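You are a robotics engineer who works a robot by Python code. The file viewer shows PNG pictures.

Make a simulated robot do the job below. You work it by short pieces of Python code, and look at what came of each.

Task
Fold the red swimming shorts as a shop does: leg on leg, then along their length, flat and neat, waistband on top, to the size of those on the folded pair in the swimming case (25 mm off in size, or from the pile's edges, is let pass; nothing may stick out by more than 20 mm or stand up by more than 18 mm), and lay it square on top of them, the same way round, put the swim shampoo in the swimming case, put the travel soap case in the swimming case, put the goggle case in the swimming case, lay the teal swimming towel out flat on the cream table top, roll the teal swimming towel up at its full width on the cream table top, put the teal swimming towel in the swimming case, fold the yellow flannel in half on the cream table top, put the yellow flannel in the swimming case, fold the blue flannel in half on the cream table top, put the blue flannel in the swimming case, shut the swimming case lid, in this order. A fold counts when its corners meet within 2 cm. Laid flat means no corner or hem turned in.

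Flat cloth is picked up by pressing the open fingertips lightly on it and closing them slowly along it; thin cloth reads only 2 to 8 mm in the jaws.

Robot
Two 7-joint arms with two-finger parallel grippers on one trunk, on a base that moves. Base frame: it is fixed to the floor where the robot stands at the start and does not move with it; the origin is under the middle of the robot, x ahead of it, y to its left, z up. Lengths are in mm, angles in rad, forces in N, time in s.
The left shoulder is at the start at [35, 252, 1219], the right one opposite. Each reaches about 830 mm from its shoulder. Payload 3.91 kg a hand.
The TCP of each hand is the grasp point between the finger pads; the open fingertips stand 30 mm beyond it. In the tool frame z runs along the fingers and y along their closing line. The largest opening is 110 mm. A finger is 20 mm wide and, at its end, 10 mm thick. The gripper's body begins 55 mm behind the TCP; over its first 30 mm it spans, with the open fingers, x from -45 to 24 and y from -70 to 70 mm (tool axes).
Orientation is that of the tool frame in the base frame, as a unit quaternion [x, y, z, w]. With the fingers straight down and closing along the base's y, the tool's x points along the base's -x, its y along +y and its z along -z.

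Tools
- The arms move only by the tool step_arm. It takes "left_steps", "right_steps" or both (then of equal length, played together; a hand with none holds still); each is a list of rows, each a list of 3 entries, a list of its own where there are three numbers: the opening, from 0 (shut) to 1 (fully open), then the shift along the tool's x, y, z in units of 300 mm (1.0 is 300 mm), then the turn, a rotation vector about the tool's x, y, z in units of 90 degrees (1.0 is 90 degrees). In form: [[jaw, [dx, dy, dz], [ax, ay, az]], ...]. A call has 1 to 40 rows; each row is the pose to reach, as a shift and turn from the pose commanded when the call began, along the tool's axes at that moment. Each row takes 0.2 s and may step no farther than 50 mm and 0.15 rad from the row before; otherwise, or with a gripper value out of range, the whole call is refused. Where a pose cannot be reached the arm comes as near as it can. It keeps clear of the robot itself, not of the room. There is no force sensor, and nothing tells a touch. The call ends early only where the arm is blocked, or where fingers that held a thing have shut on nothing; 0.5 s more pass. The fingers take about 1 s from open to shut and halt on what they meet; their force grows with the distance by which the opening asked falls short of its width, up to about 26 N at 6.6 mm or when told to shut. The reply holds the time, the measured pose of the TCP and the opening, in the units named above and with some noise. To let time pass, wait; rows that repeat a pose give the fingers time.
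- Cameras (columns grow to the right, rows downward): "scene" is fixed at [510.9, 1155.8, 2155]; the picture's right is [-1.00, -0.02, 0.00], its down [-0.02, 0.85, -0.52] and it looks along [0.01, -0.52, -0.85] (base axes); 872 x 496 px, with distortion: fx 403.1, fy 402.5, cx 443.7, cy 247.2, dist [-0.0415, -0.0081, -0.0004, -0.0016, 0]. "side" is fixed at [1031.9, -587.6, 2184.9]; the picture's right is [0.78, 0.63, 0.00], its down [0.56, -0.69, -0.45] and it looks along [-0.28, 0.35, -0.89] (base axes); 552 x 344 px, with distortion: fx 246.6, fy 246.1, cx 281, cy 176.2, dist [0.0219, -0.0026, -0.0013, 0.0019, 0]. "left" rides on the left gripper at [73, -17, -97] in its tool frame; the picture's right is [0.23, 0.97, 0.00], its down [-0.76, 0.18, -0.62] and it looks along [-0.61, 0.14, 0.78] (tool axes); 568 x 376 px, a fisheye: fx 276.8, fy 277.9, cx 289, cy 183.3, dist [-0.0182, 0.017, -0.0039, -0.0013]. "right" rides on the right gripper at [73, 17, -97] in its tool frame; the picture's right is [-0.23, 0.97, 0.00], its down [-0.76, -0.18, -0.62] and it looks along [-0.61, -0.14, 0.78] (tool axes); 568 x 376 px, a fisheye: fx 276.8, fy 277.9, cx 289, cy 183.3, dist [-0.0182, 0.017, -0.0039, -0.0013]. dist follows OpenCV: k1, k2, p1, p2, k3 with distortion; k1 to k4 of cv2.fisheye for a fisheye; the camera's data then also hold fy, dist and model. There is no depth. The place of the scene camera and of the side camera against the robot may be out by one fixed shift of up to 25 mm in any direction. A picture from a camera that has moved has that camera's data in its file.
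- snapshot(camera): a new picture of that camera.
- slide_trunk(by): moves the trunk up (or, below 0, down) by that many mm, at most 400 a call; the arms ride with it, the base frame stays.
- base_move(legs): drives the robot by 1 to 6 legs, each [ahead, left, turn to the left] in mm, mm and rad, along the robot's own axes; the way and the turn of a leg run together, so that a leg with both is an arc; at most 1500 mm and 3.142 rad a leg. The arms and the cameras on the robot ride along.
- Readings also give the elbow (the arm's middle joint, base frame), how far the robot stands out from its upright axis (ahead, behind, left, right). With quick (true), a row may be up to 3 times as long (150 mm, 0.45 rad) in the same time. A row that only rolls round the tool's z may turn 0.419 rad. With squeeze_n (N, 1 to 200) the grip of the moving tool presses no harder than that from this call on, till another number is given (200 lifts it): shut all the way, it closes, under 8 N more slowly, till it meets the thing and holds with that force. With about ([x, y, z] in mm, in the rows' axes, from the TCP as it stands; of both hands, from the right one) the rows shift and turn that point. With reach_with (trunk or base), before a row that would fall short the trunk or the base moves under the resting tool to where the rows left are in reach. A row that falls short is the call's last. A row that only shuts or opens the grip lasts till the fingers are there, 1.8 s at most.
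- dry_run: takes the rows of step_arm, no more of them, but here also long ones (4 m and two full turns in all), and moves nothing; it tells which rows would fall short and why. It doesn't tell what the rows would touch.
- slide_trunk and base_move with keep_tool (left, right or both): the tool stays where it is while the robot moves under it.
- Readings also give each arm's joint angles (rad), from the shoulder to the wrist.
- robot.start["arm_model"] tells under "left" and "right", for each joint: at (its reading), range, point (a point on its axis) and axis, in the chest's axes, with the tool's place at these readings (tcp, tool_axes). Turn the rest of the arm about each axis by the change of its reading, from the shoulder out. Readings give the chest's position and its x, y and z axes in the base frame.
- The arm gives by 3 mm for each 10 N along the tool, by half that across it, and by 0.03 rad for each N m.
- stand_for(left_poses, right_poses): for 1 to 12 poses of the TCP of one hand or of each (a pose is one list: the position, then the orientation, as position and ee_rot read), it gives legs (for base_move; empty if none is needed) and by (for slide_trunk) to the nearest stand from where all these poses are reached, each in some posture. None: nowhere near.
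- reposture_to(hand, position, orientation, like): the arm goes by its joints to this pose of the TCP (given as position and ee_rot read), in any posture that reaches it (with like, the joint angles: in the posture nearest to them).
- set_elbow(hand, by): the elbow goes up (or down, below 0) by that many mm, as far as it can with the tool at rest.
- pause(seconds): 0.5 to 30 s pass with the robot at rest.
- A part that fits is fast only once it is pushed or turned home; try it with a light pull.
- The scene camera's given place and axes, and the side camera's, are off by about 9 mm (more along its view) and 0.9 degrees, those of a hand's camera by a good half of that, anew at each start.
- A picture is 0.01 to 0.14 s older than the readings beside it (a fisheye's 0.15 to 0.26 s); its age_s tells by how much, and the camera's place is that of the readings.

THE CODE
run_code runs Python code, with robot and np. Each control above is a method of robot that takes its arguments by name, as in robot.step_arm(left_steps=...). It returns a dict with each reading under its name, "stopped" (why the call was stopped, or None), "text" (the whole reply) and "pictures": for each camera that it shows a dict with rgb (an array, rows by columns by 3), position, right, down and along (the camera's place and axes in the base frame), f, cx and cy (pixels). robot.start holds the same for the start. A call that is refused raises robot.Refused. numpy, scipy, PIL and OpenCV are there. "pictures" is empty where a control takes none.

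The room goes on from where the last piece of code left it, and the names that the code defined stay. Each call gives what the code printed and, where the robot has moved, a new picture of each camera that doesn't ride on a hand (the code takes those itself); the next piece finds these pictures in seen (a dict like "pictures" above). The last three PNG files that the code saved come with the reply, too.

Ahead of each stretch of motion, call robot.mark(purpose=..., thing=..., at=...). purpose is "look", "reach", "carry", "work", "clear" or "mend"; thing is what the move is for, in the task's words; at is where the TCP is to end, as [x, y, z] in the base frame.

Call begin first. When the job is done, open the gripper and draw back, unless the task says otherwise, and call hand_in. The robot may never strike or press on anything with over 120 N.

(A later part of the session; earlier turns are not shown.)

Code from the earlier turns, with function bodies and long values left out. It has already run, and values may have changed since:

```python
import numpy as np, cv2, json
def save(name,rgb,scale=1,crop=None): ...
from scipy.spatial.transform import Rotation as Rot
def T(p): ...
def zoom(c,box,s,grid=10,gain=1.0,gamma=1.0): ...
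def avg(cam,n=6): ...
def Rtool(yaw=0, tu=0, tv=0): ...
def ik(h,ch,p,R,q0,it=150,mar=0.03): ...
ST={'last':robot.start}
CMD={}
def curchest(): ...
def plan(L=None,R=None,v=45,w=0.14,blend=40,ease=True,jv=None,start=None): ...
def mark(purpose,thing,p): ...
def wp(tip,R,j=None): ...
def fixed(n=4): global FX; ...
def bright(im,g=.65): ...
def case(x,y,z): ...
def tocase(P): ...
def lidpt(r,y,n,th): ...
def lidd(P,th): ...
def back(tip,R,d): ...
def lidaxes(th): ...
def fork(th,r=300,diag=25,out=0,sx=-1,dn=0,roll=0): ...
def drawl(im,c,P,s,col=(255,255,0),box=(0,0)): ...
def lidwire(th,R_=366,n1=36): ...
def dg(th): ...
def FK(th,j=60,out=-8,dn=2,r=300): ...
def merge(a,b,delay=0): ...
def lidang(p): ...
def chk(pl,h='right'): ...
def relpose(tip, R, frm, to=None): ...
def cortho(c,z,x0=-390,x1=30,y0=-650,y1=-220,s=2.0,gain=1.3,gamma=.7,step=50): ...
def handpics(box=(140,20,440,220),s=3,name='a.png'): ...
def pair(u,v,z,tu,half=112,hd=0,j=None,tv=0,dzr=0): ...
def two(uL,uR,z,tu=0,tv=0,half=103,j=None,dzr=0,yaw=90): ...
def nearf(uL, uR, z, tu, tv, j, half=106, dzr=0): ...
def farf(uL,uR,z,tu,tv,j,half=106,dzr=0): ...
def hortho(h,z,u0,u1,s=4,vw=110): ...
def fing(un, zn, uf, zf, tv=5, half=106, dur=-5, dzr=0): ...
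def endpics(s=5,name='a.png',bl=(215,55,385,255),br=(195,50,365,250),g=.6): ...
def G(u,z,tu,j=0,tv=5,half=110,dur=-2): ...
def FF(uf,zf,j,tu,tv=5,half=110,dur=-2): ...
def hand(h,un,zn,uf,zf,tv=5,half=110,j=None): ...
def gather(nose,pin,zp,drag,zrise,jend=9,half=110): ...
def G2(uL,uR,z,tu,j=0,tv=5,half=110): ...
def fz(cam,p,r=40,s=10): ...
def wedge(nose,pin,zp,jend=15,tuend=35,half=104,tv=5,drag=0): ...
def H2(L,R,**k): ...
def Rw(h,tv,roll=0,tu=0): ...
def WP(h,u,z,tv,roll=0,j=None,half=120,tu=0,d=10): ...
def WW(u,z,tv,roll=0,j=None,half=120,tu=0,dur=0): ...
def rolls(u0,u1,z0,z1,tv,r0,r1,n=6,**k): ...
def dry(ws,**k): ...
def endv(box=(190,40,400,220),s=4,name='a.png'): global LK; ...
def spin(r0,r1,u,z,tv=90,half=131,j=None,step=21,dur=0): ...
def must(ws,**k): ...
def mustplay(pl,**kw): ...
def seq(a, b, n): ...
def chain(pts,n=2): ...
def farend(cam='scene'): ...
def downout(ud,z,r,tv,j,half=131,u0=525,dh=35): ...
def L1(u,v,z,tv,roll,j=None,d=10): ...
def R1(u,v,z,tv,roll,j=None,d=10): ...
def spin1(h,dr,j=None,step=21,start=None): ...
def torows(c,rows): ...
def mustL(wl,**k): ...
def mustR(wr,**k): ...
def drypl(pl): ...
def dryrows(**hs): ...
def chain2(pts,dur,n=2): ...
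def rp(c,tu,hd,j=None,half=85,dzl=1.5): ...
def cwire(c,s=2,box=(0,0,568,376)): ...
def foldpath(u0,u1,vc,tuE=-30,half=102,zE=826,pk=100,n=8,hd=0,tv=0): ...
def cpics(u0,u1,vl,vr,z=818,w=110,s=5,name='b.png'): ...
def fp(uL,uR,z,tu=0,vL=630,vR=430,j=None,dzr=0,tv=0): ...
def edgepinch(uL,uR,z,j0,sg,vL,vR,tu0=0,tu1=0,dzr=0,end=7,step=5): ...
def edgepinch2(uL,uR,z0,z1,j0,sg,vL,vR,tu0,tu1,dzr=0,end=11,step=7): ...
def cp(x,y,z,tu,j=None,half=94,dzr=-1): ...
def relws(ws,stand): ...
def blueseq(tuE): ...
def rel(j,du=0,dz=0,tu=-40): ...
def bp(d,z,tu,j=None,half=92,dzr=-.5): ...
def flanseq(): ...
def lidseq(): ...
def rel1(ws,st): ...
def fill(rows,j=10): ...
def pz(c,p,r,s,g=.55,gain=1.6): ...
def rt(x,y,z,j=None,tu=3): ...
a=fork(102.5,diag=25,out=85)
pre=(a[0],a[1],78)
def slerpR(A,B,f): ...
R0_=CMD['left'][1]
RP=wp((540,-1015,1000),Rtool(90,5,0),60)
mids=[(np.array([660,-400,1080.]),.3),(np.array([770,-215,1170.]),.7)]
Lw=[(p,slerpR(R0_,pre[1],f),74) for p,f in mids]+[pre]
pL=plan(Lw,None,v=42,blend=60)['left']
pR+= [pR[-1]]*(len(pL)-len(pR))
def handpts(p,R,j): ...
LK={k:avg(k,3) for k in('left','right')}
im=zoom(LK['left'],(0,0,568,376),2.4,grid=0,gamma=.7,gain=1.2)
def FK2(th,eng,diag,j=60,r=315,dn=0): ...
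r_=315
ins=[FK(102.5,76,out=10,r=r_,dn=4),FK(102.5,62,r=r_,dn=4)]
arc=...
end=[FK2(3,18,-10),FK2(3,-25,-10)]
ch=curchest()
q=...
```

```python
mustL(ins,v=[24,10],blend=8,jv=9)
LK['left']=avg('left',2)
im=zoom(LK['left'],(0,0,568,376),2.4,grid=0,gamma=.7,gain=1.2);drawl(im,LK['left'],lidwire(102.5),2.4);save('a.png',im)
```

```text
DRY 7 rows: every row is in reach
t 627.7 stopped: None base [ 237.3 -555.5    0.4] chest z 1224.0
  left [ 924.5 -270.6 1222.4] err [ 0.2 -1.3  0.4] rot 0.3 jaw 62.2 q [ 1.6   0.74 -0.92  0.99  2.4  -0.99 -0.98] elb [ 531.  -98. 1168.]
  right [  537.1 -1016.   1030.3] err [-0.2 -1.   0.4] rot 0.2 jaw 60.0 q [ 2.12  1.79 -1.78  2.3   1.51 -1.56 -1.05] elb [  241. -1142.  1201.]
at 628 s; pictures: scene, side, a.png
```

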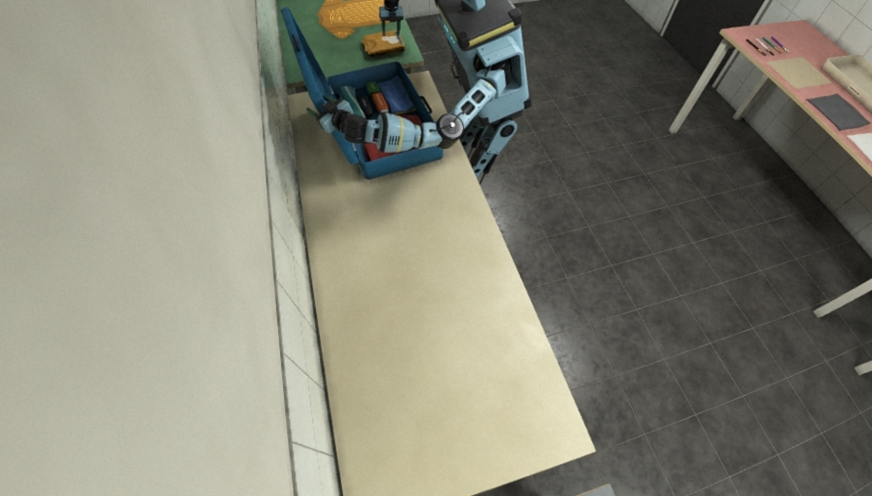

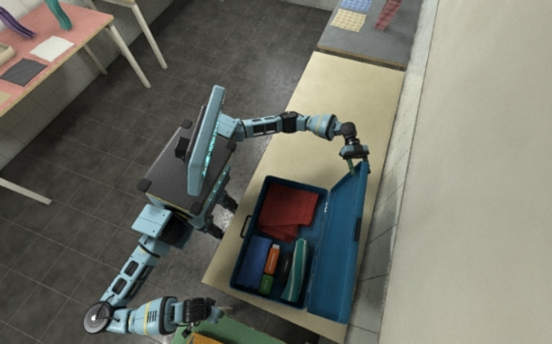

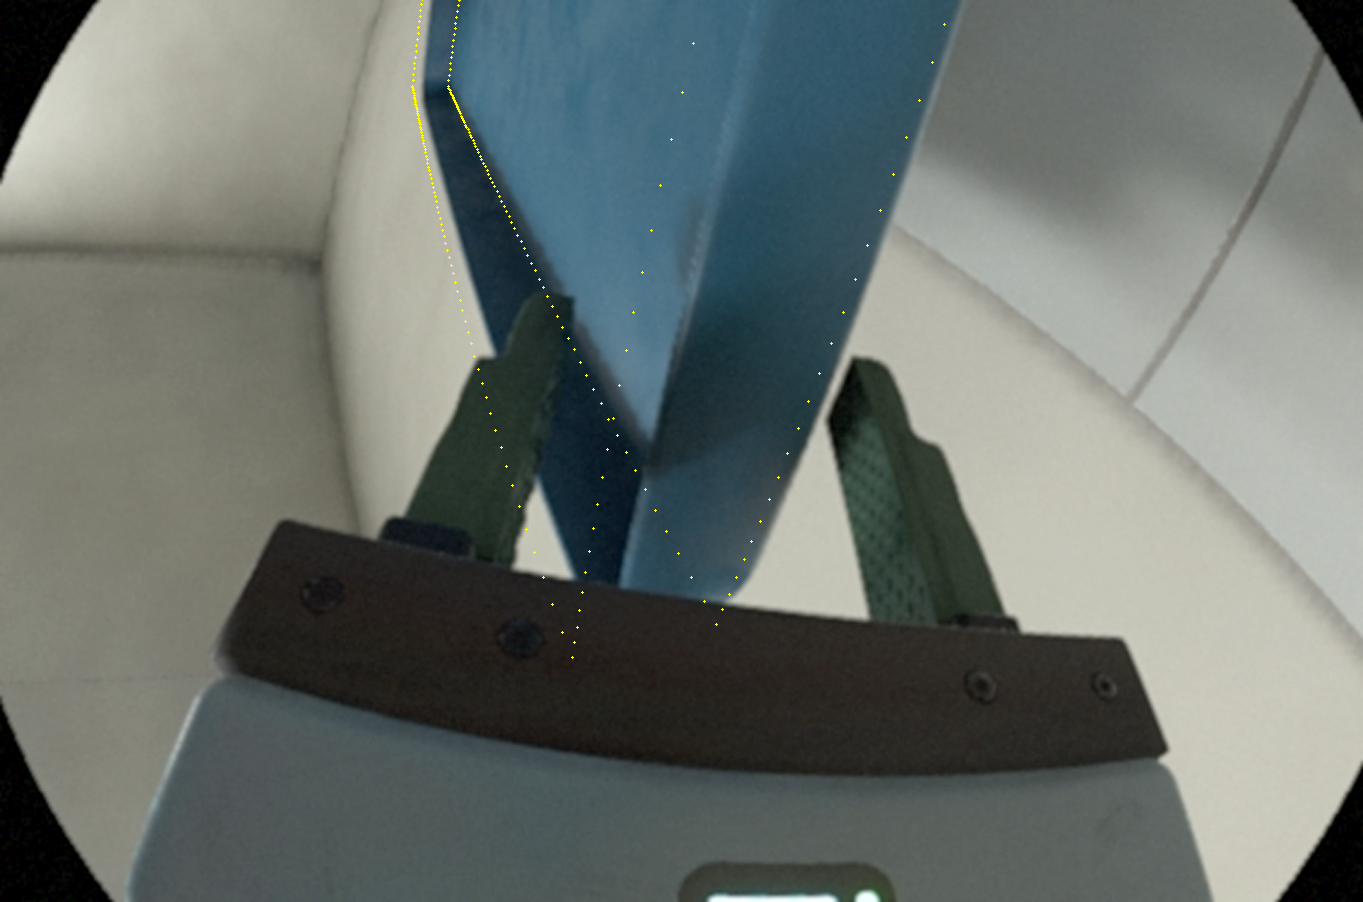

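```python
mark('work','swimming case lid',FK2(3,18,-10)[0])
mustL(arc[:7],v=26,blend=14)
LK['left']=avg('left',2);fixed(2)
im=zoom(LK['left'],(0,0,568,376),2.4,grid=0,gamma=.7,gain=1.2);drawl(im,LK['left'],lidwire(54),2.4);save('a.png',im)
```

```text
DRY 12 rows: every row is in reach
t 630.7 stopped: None base [ 237.3 -555.5    0.4] chest z 1223.2
  left [ 668.4 -278.2 1192.1] err [-0.1 -1.2  0.7] rot 0.3 jaw 59.6 q [ 0.53  0.94  0.07  1.96  2.45 -1.01 -1.67] elb [ 348.  -37. 1034.]
  right [  537.3 -1015.9  1030.5] err [-0.1 -0.9  0.6] rot 0.2 jaw 60.0 q [ 2.12  1.79 -1.78  2.3   1.51 -1.56 -1.05] elb [  241. -1143.  1200.]
at 631 s; pictures: scene, side, a.png
```

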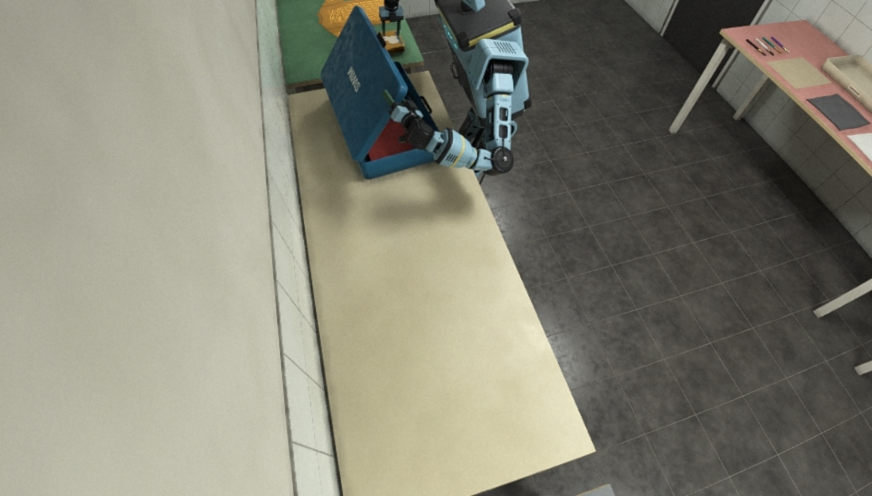

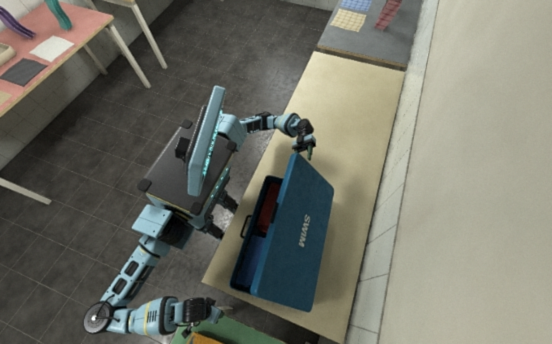

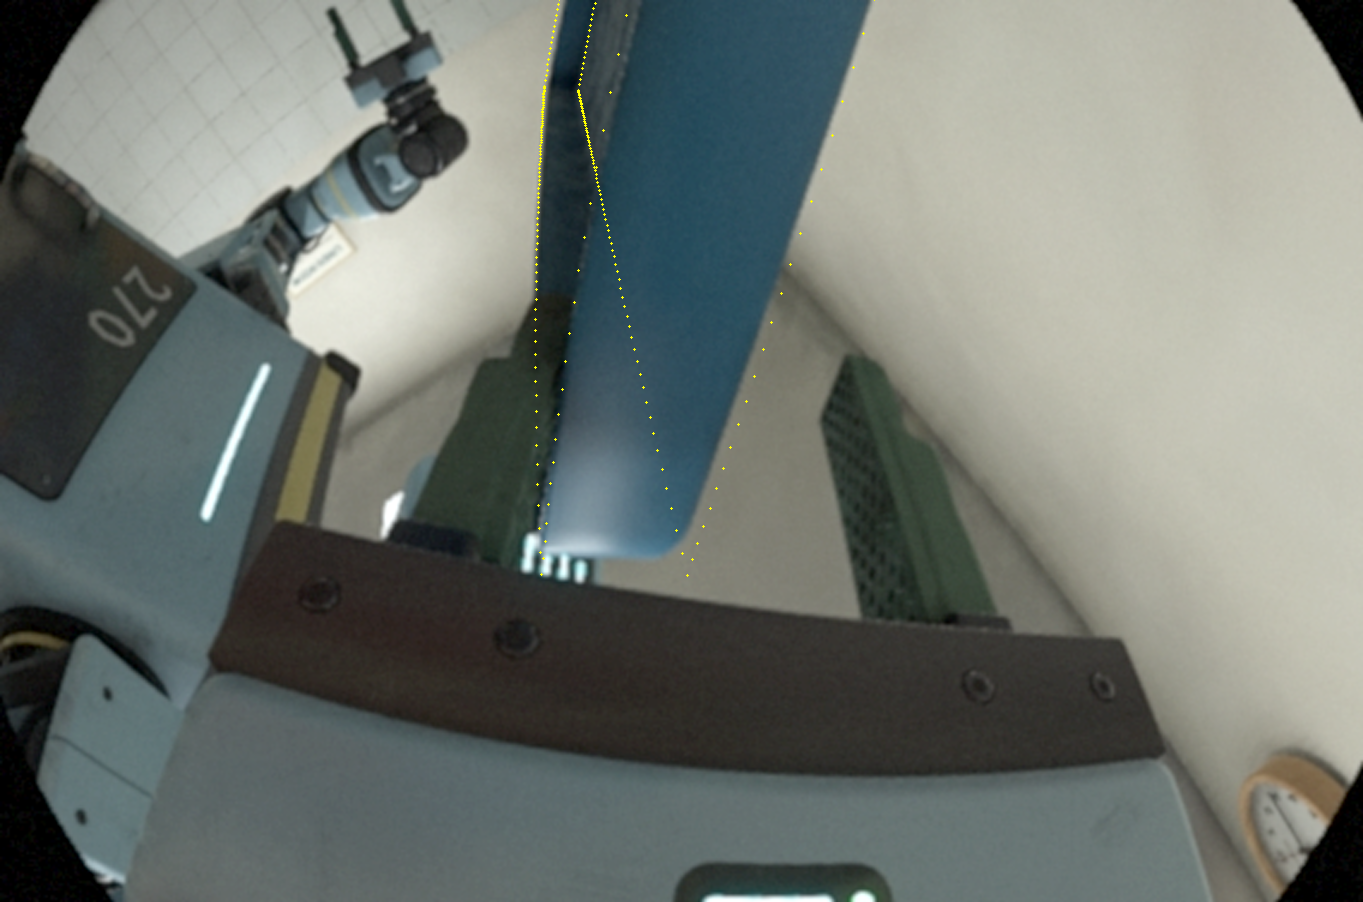

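```python
mustL(arc[7:],v=26,blend=14)
LK['left']=avg('left',4);fixed(3)
im=zoom(LK['left'],(100,0,460,280),4,grid=0,gamma=.6,gain=1.5);drawl(im,LK['left'],lidwire(9),4,box=(100,0))
drawl(im,LK['left'],[case(x,0,920) for x in range(-366,0,4)],4,col=(255,0,255),box=(100,0));drawl(im,LK['left'],[case(x,0,817) for x in range(-366,0,4)],4,col=(255,0,255),box=(100,0));save('a.png',im)
save('b.png',np.hstack([fz('scene',case(-300,0,950),r=40,s=10),fz('side',case(-300,0,950),r=40,s=10)]))
```

```text
DRY 11 rows: every row is in reach
t 633.3 stopped: None base [ 237.4 -555.5    0.4] chest z 1223.4
  left [ 526.1 -300.6  998.9] err [-0.2  0.5 -0.5] rot 0.1 jaw 60.0 q [-0.06  0.62  0.33  2.14  2.11 -1.45 -2.67] elb [ 210. -105.  960.]
  right [  537.6 -1015.8  1030.6] err [ 0.3 -0.8  0.7] rot 0.2 jaw 60.0 q [ 2.12  1.79 -1.78  2.3   1.51 -1.56 -1.05] elb [  241. -1143.  1200.]
at 633 s; pictures: scene, side, a.png, b.png
```

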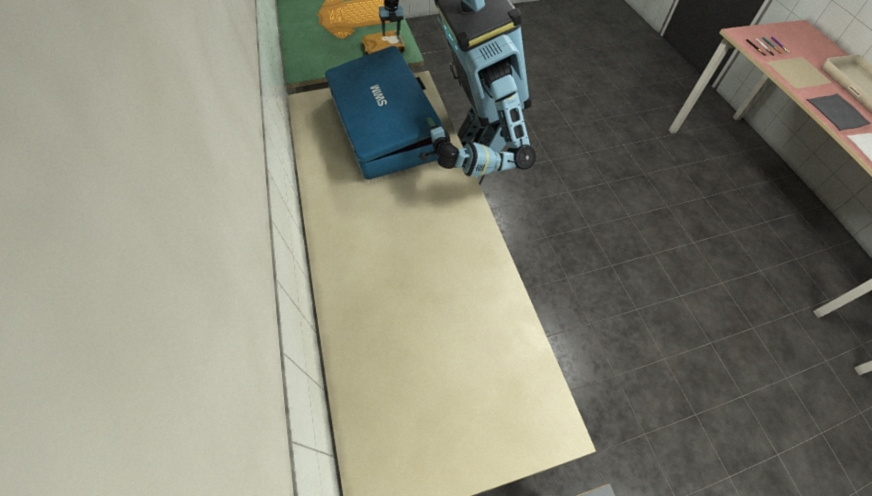

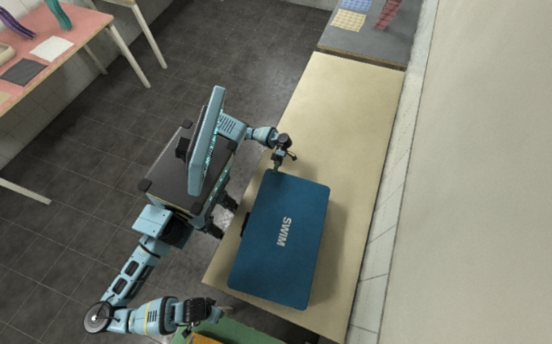

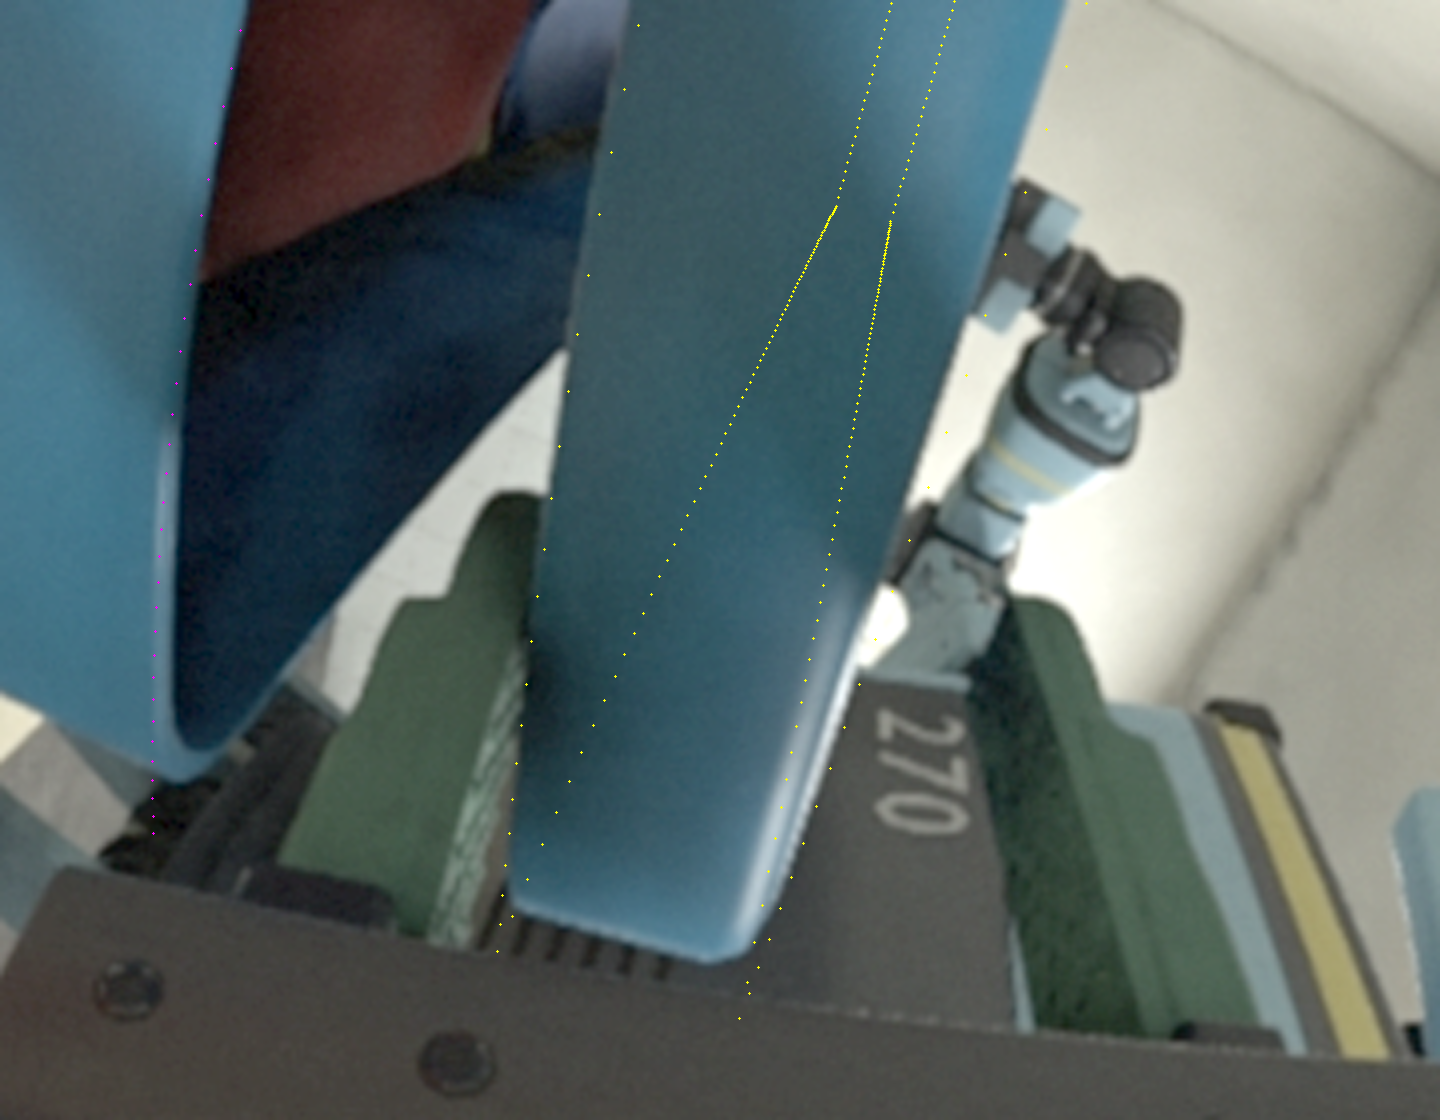

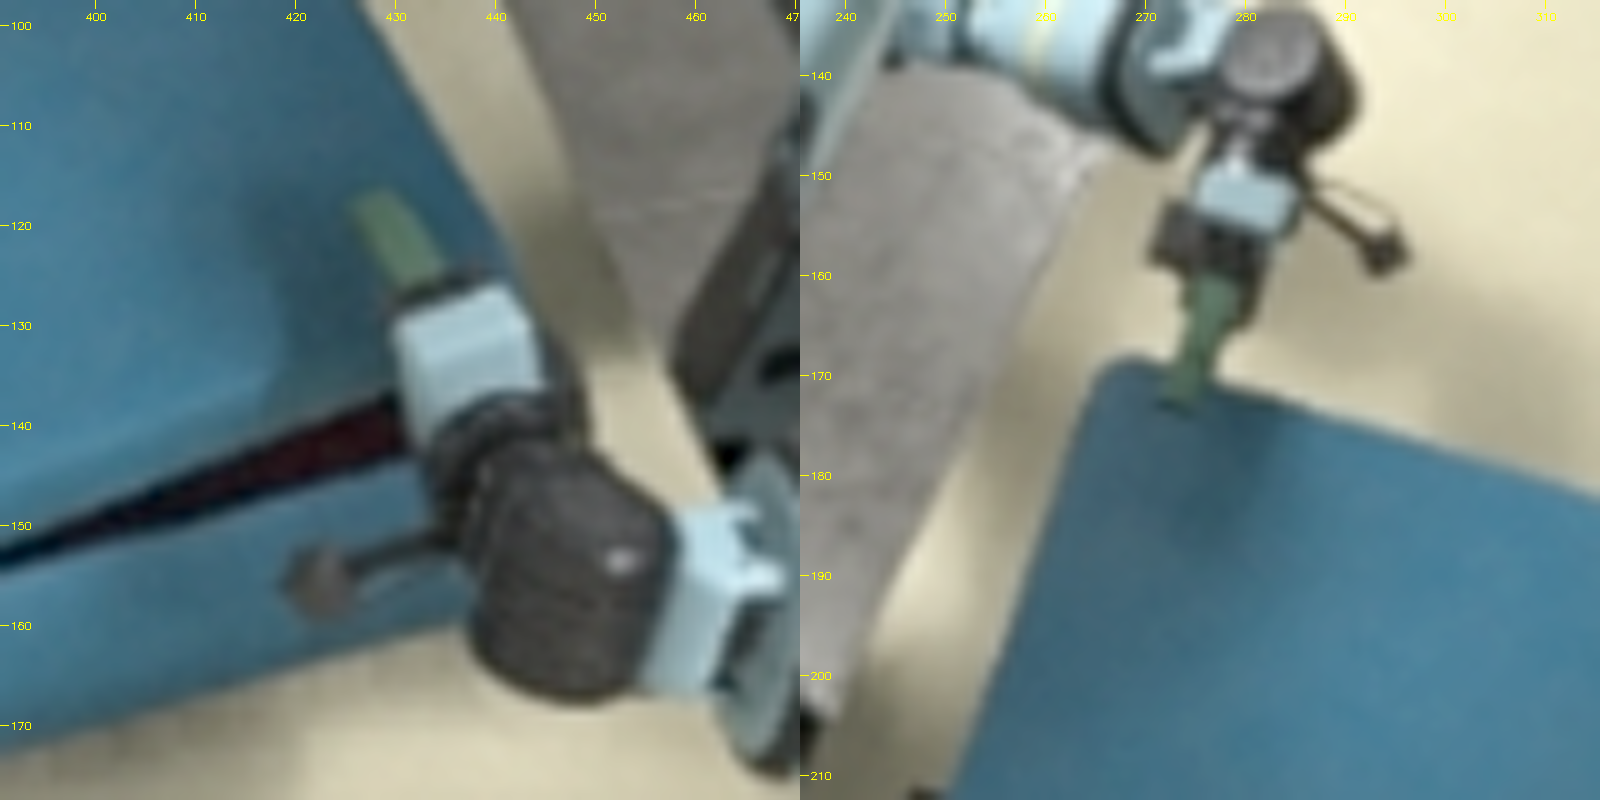

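```python
e1=FK2(2.75,17,-10)
ey_=case(0,1,0)-case(0,0,0)
e2=(e1[0]+ey_*30+[0,0,1.5],e1[1],60);e3=(e1[0]+ey_*62+[0,0,10],e1[1],60)
pl=plan([FK2(5,21,-9.5),e1],None,v=[14,9],blend=4)
pl['left']+=[(e1[0]+ey_*14+[0,0,.7],e1[1],60),(e1[0]+ey_*40+[0,0,3],e1[1],60),e3]
mustplay(pl)
LK['left']=avg('left',4);fixed(4)
im=zoom(LK['left'],(100,0,460,280),4,grid=0,gamma=.6,gain=1.5);drawl(im,LK['left'],lidwire(0),4,box=(100,0));save('a.png',im)
save('b.png',np.hstack([fz('scene',case(-183,-300,930),r=75,s=6),fz('side',case(-183,-300,930),r=75,s=6)]))
```

```text
DRY 7 rows: every row is in reach
t 635.2 stopped: None base [ 237.3 -555.5    0.4] chest z 1224.6
  left [ 513.6 -234.   976.9] err [0.6 0.3 0. ] rot 0.3 jaw 59.2 q [-0.12  0.65  0.46  1.98  2.16 -1.61 -2.91] elb [195. -96. 973.]
  right [  537.4 -1016.1  1030.2] err [ 0.  -1.1  0.3] rot 0.2 jaw 60.0 q [ 2.12  1.79 -1.79  2.3   1.51 -1.56 -1.05] elb [  240. -1143.  1202.]
at 635 s; pictures: scene, side, a.png, b.png
```

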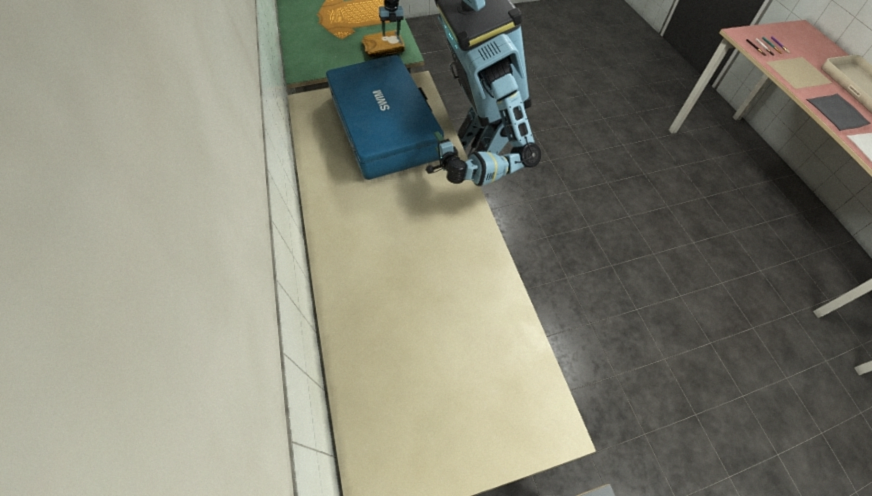

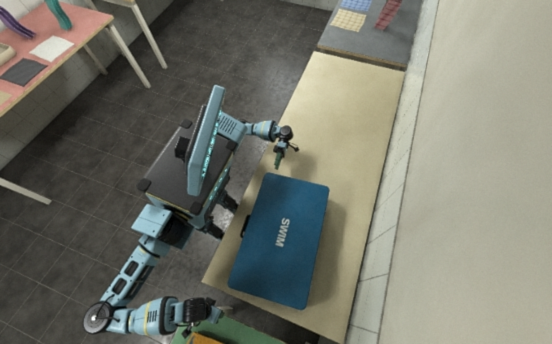

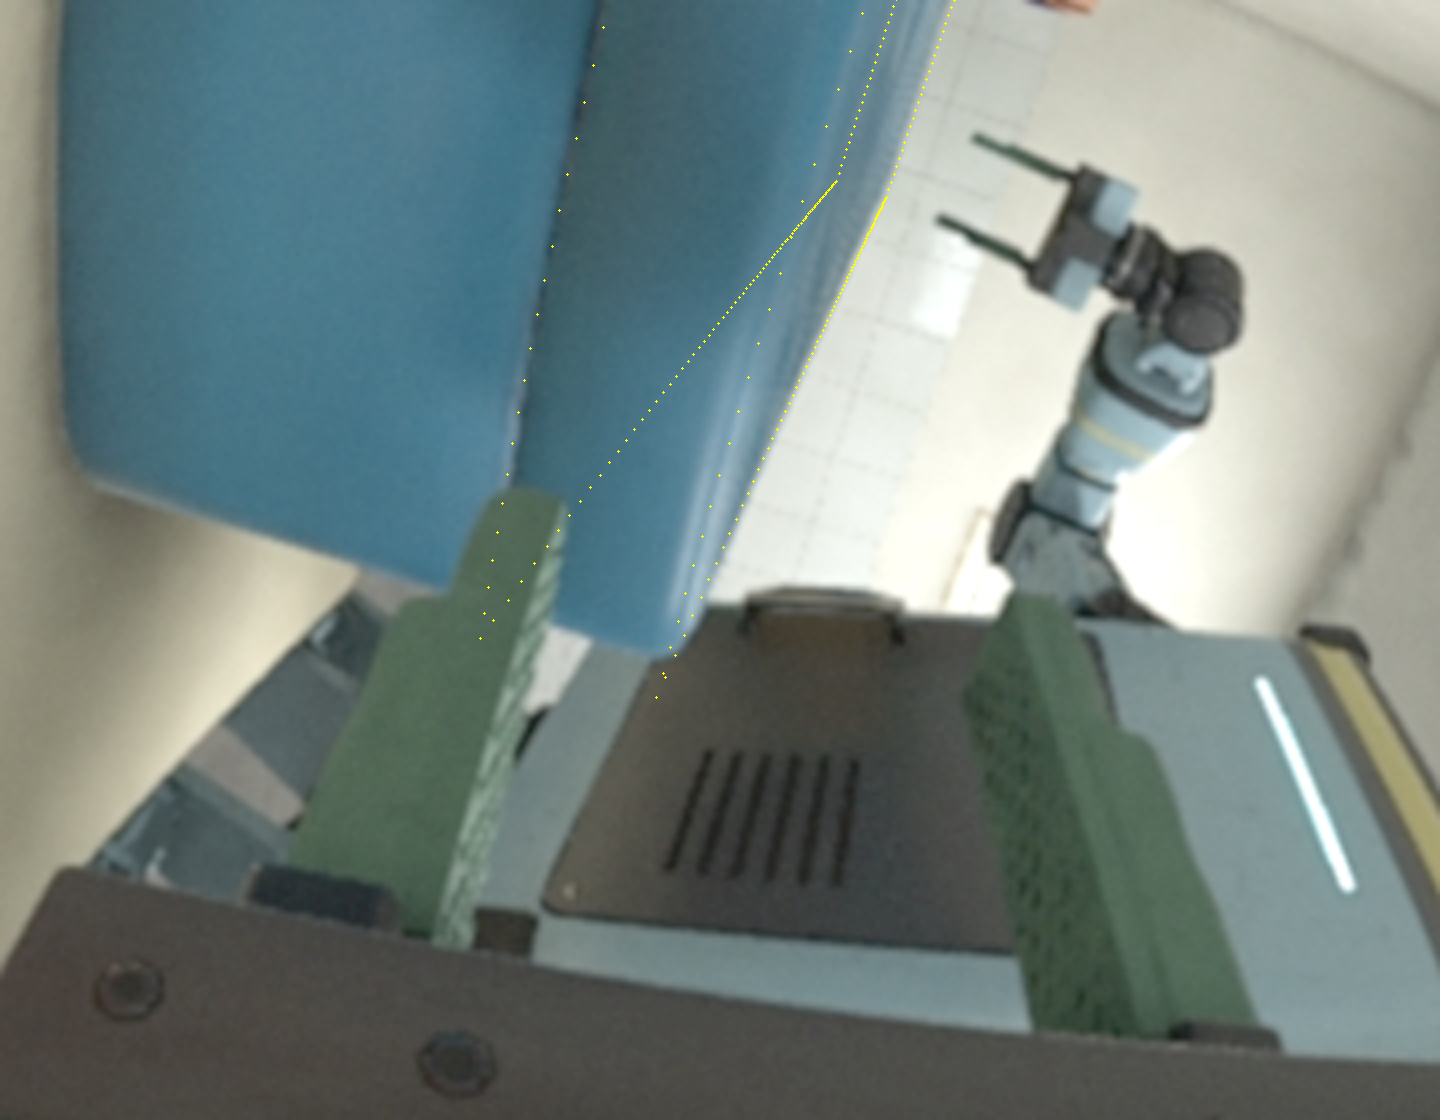

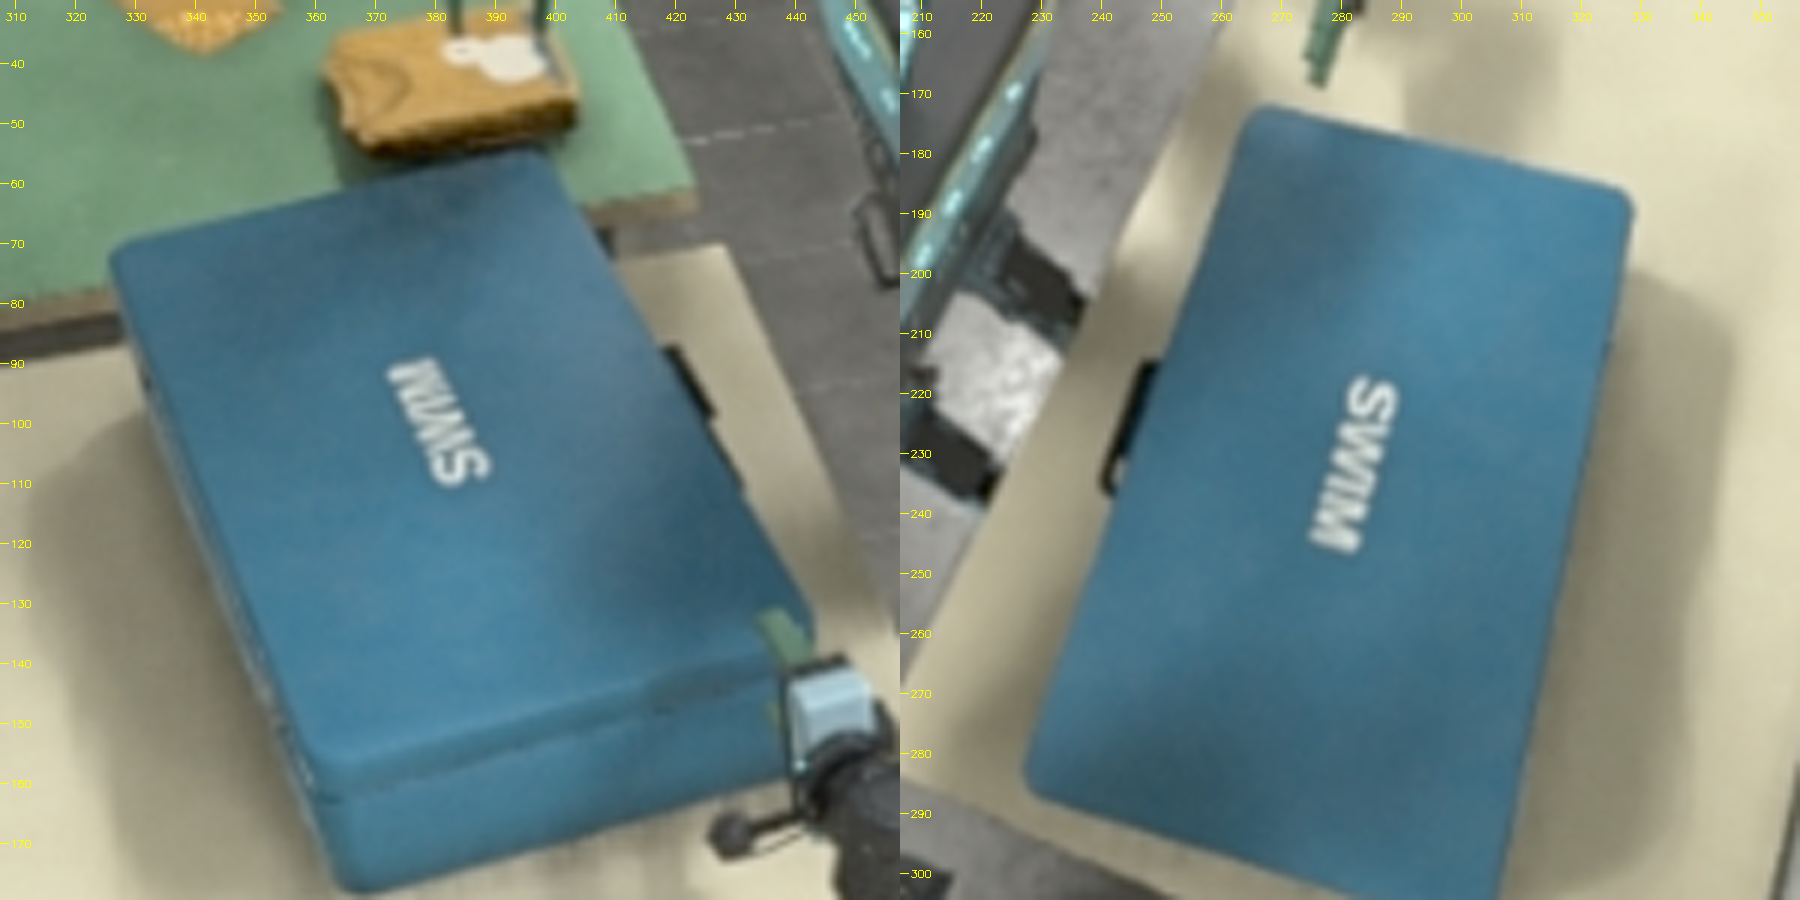

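```python
p,R,_=CMD['left'];pr,Rr,_=CMD['right']
tl=p+ey_*70+[0,0,90]
mark('clear','swimming case lid',tl)
mustplay(plan([(tl,R,110)],[(pr+[0,-15,30],Rr,110)],v=30))
fixed(3);LK['left']=avg('left',3)
save('a.png',zoom(LK['left'],(0,0,568,376),2.2,grid=0,gamma=.7,gain=1.2))
```

```text
DRY 5 rows: every row is in reach
t 636.6 stopped: None base [ 237.3 -555.5    0.4] chest z 1224.4
  left [ 506.2 -164.1 1067.8] err [-0.1  0.4  0.9] rot 0.3 jaw 110.0 q [-0.14  0.81  0.72  1.95  2.39 -1.71 -2.76] elb [ 204.  -54. 1013.]
  right [  537.4 -1030.5  1060.4] err [ 0.  -0.5  0.5] rot 0.2 jaw 109.9 q [ 2.15  1.8  -1.71  2.26  1.57 -1.65 -1.1 ] elb [  237. -1143.  1201.]
at 637 s; pictures: scene, side, a.png
```

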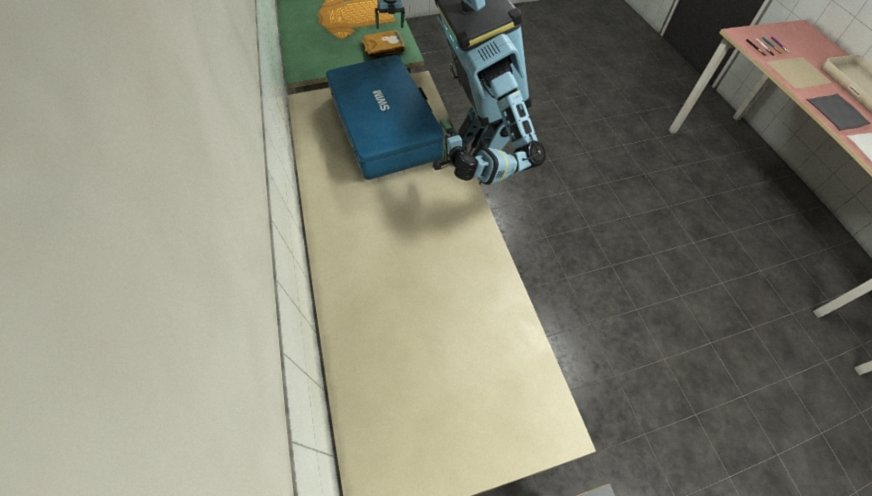

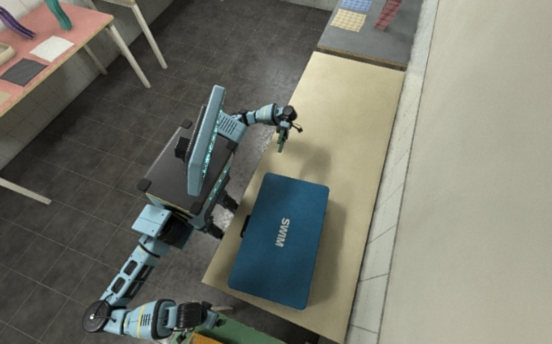

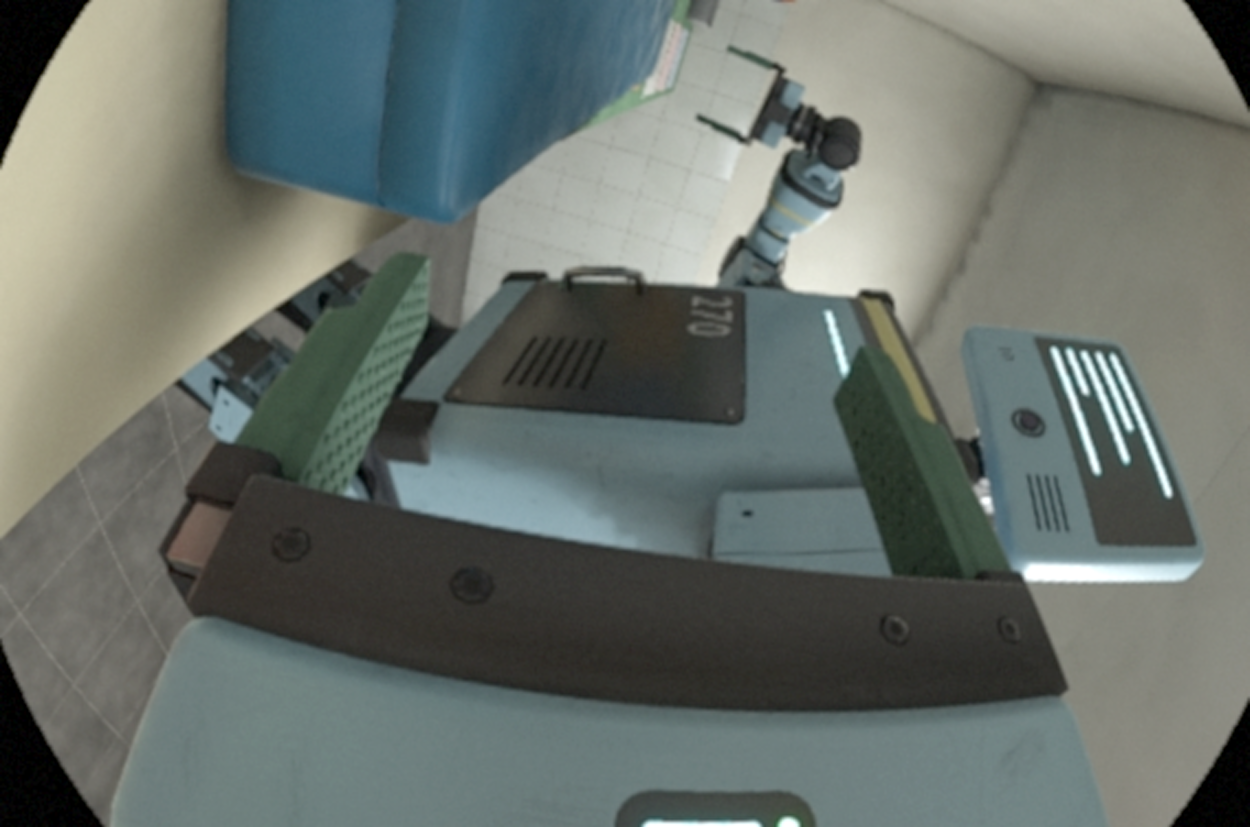

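Request:
hand_in()

```text
Handed in.
```

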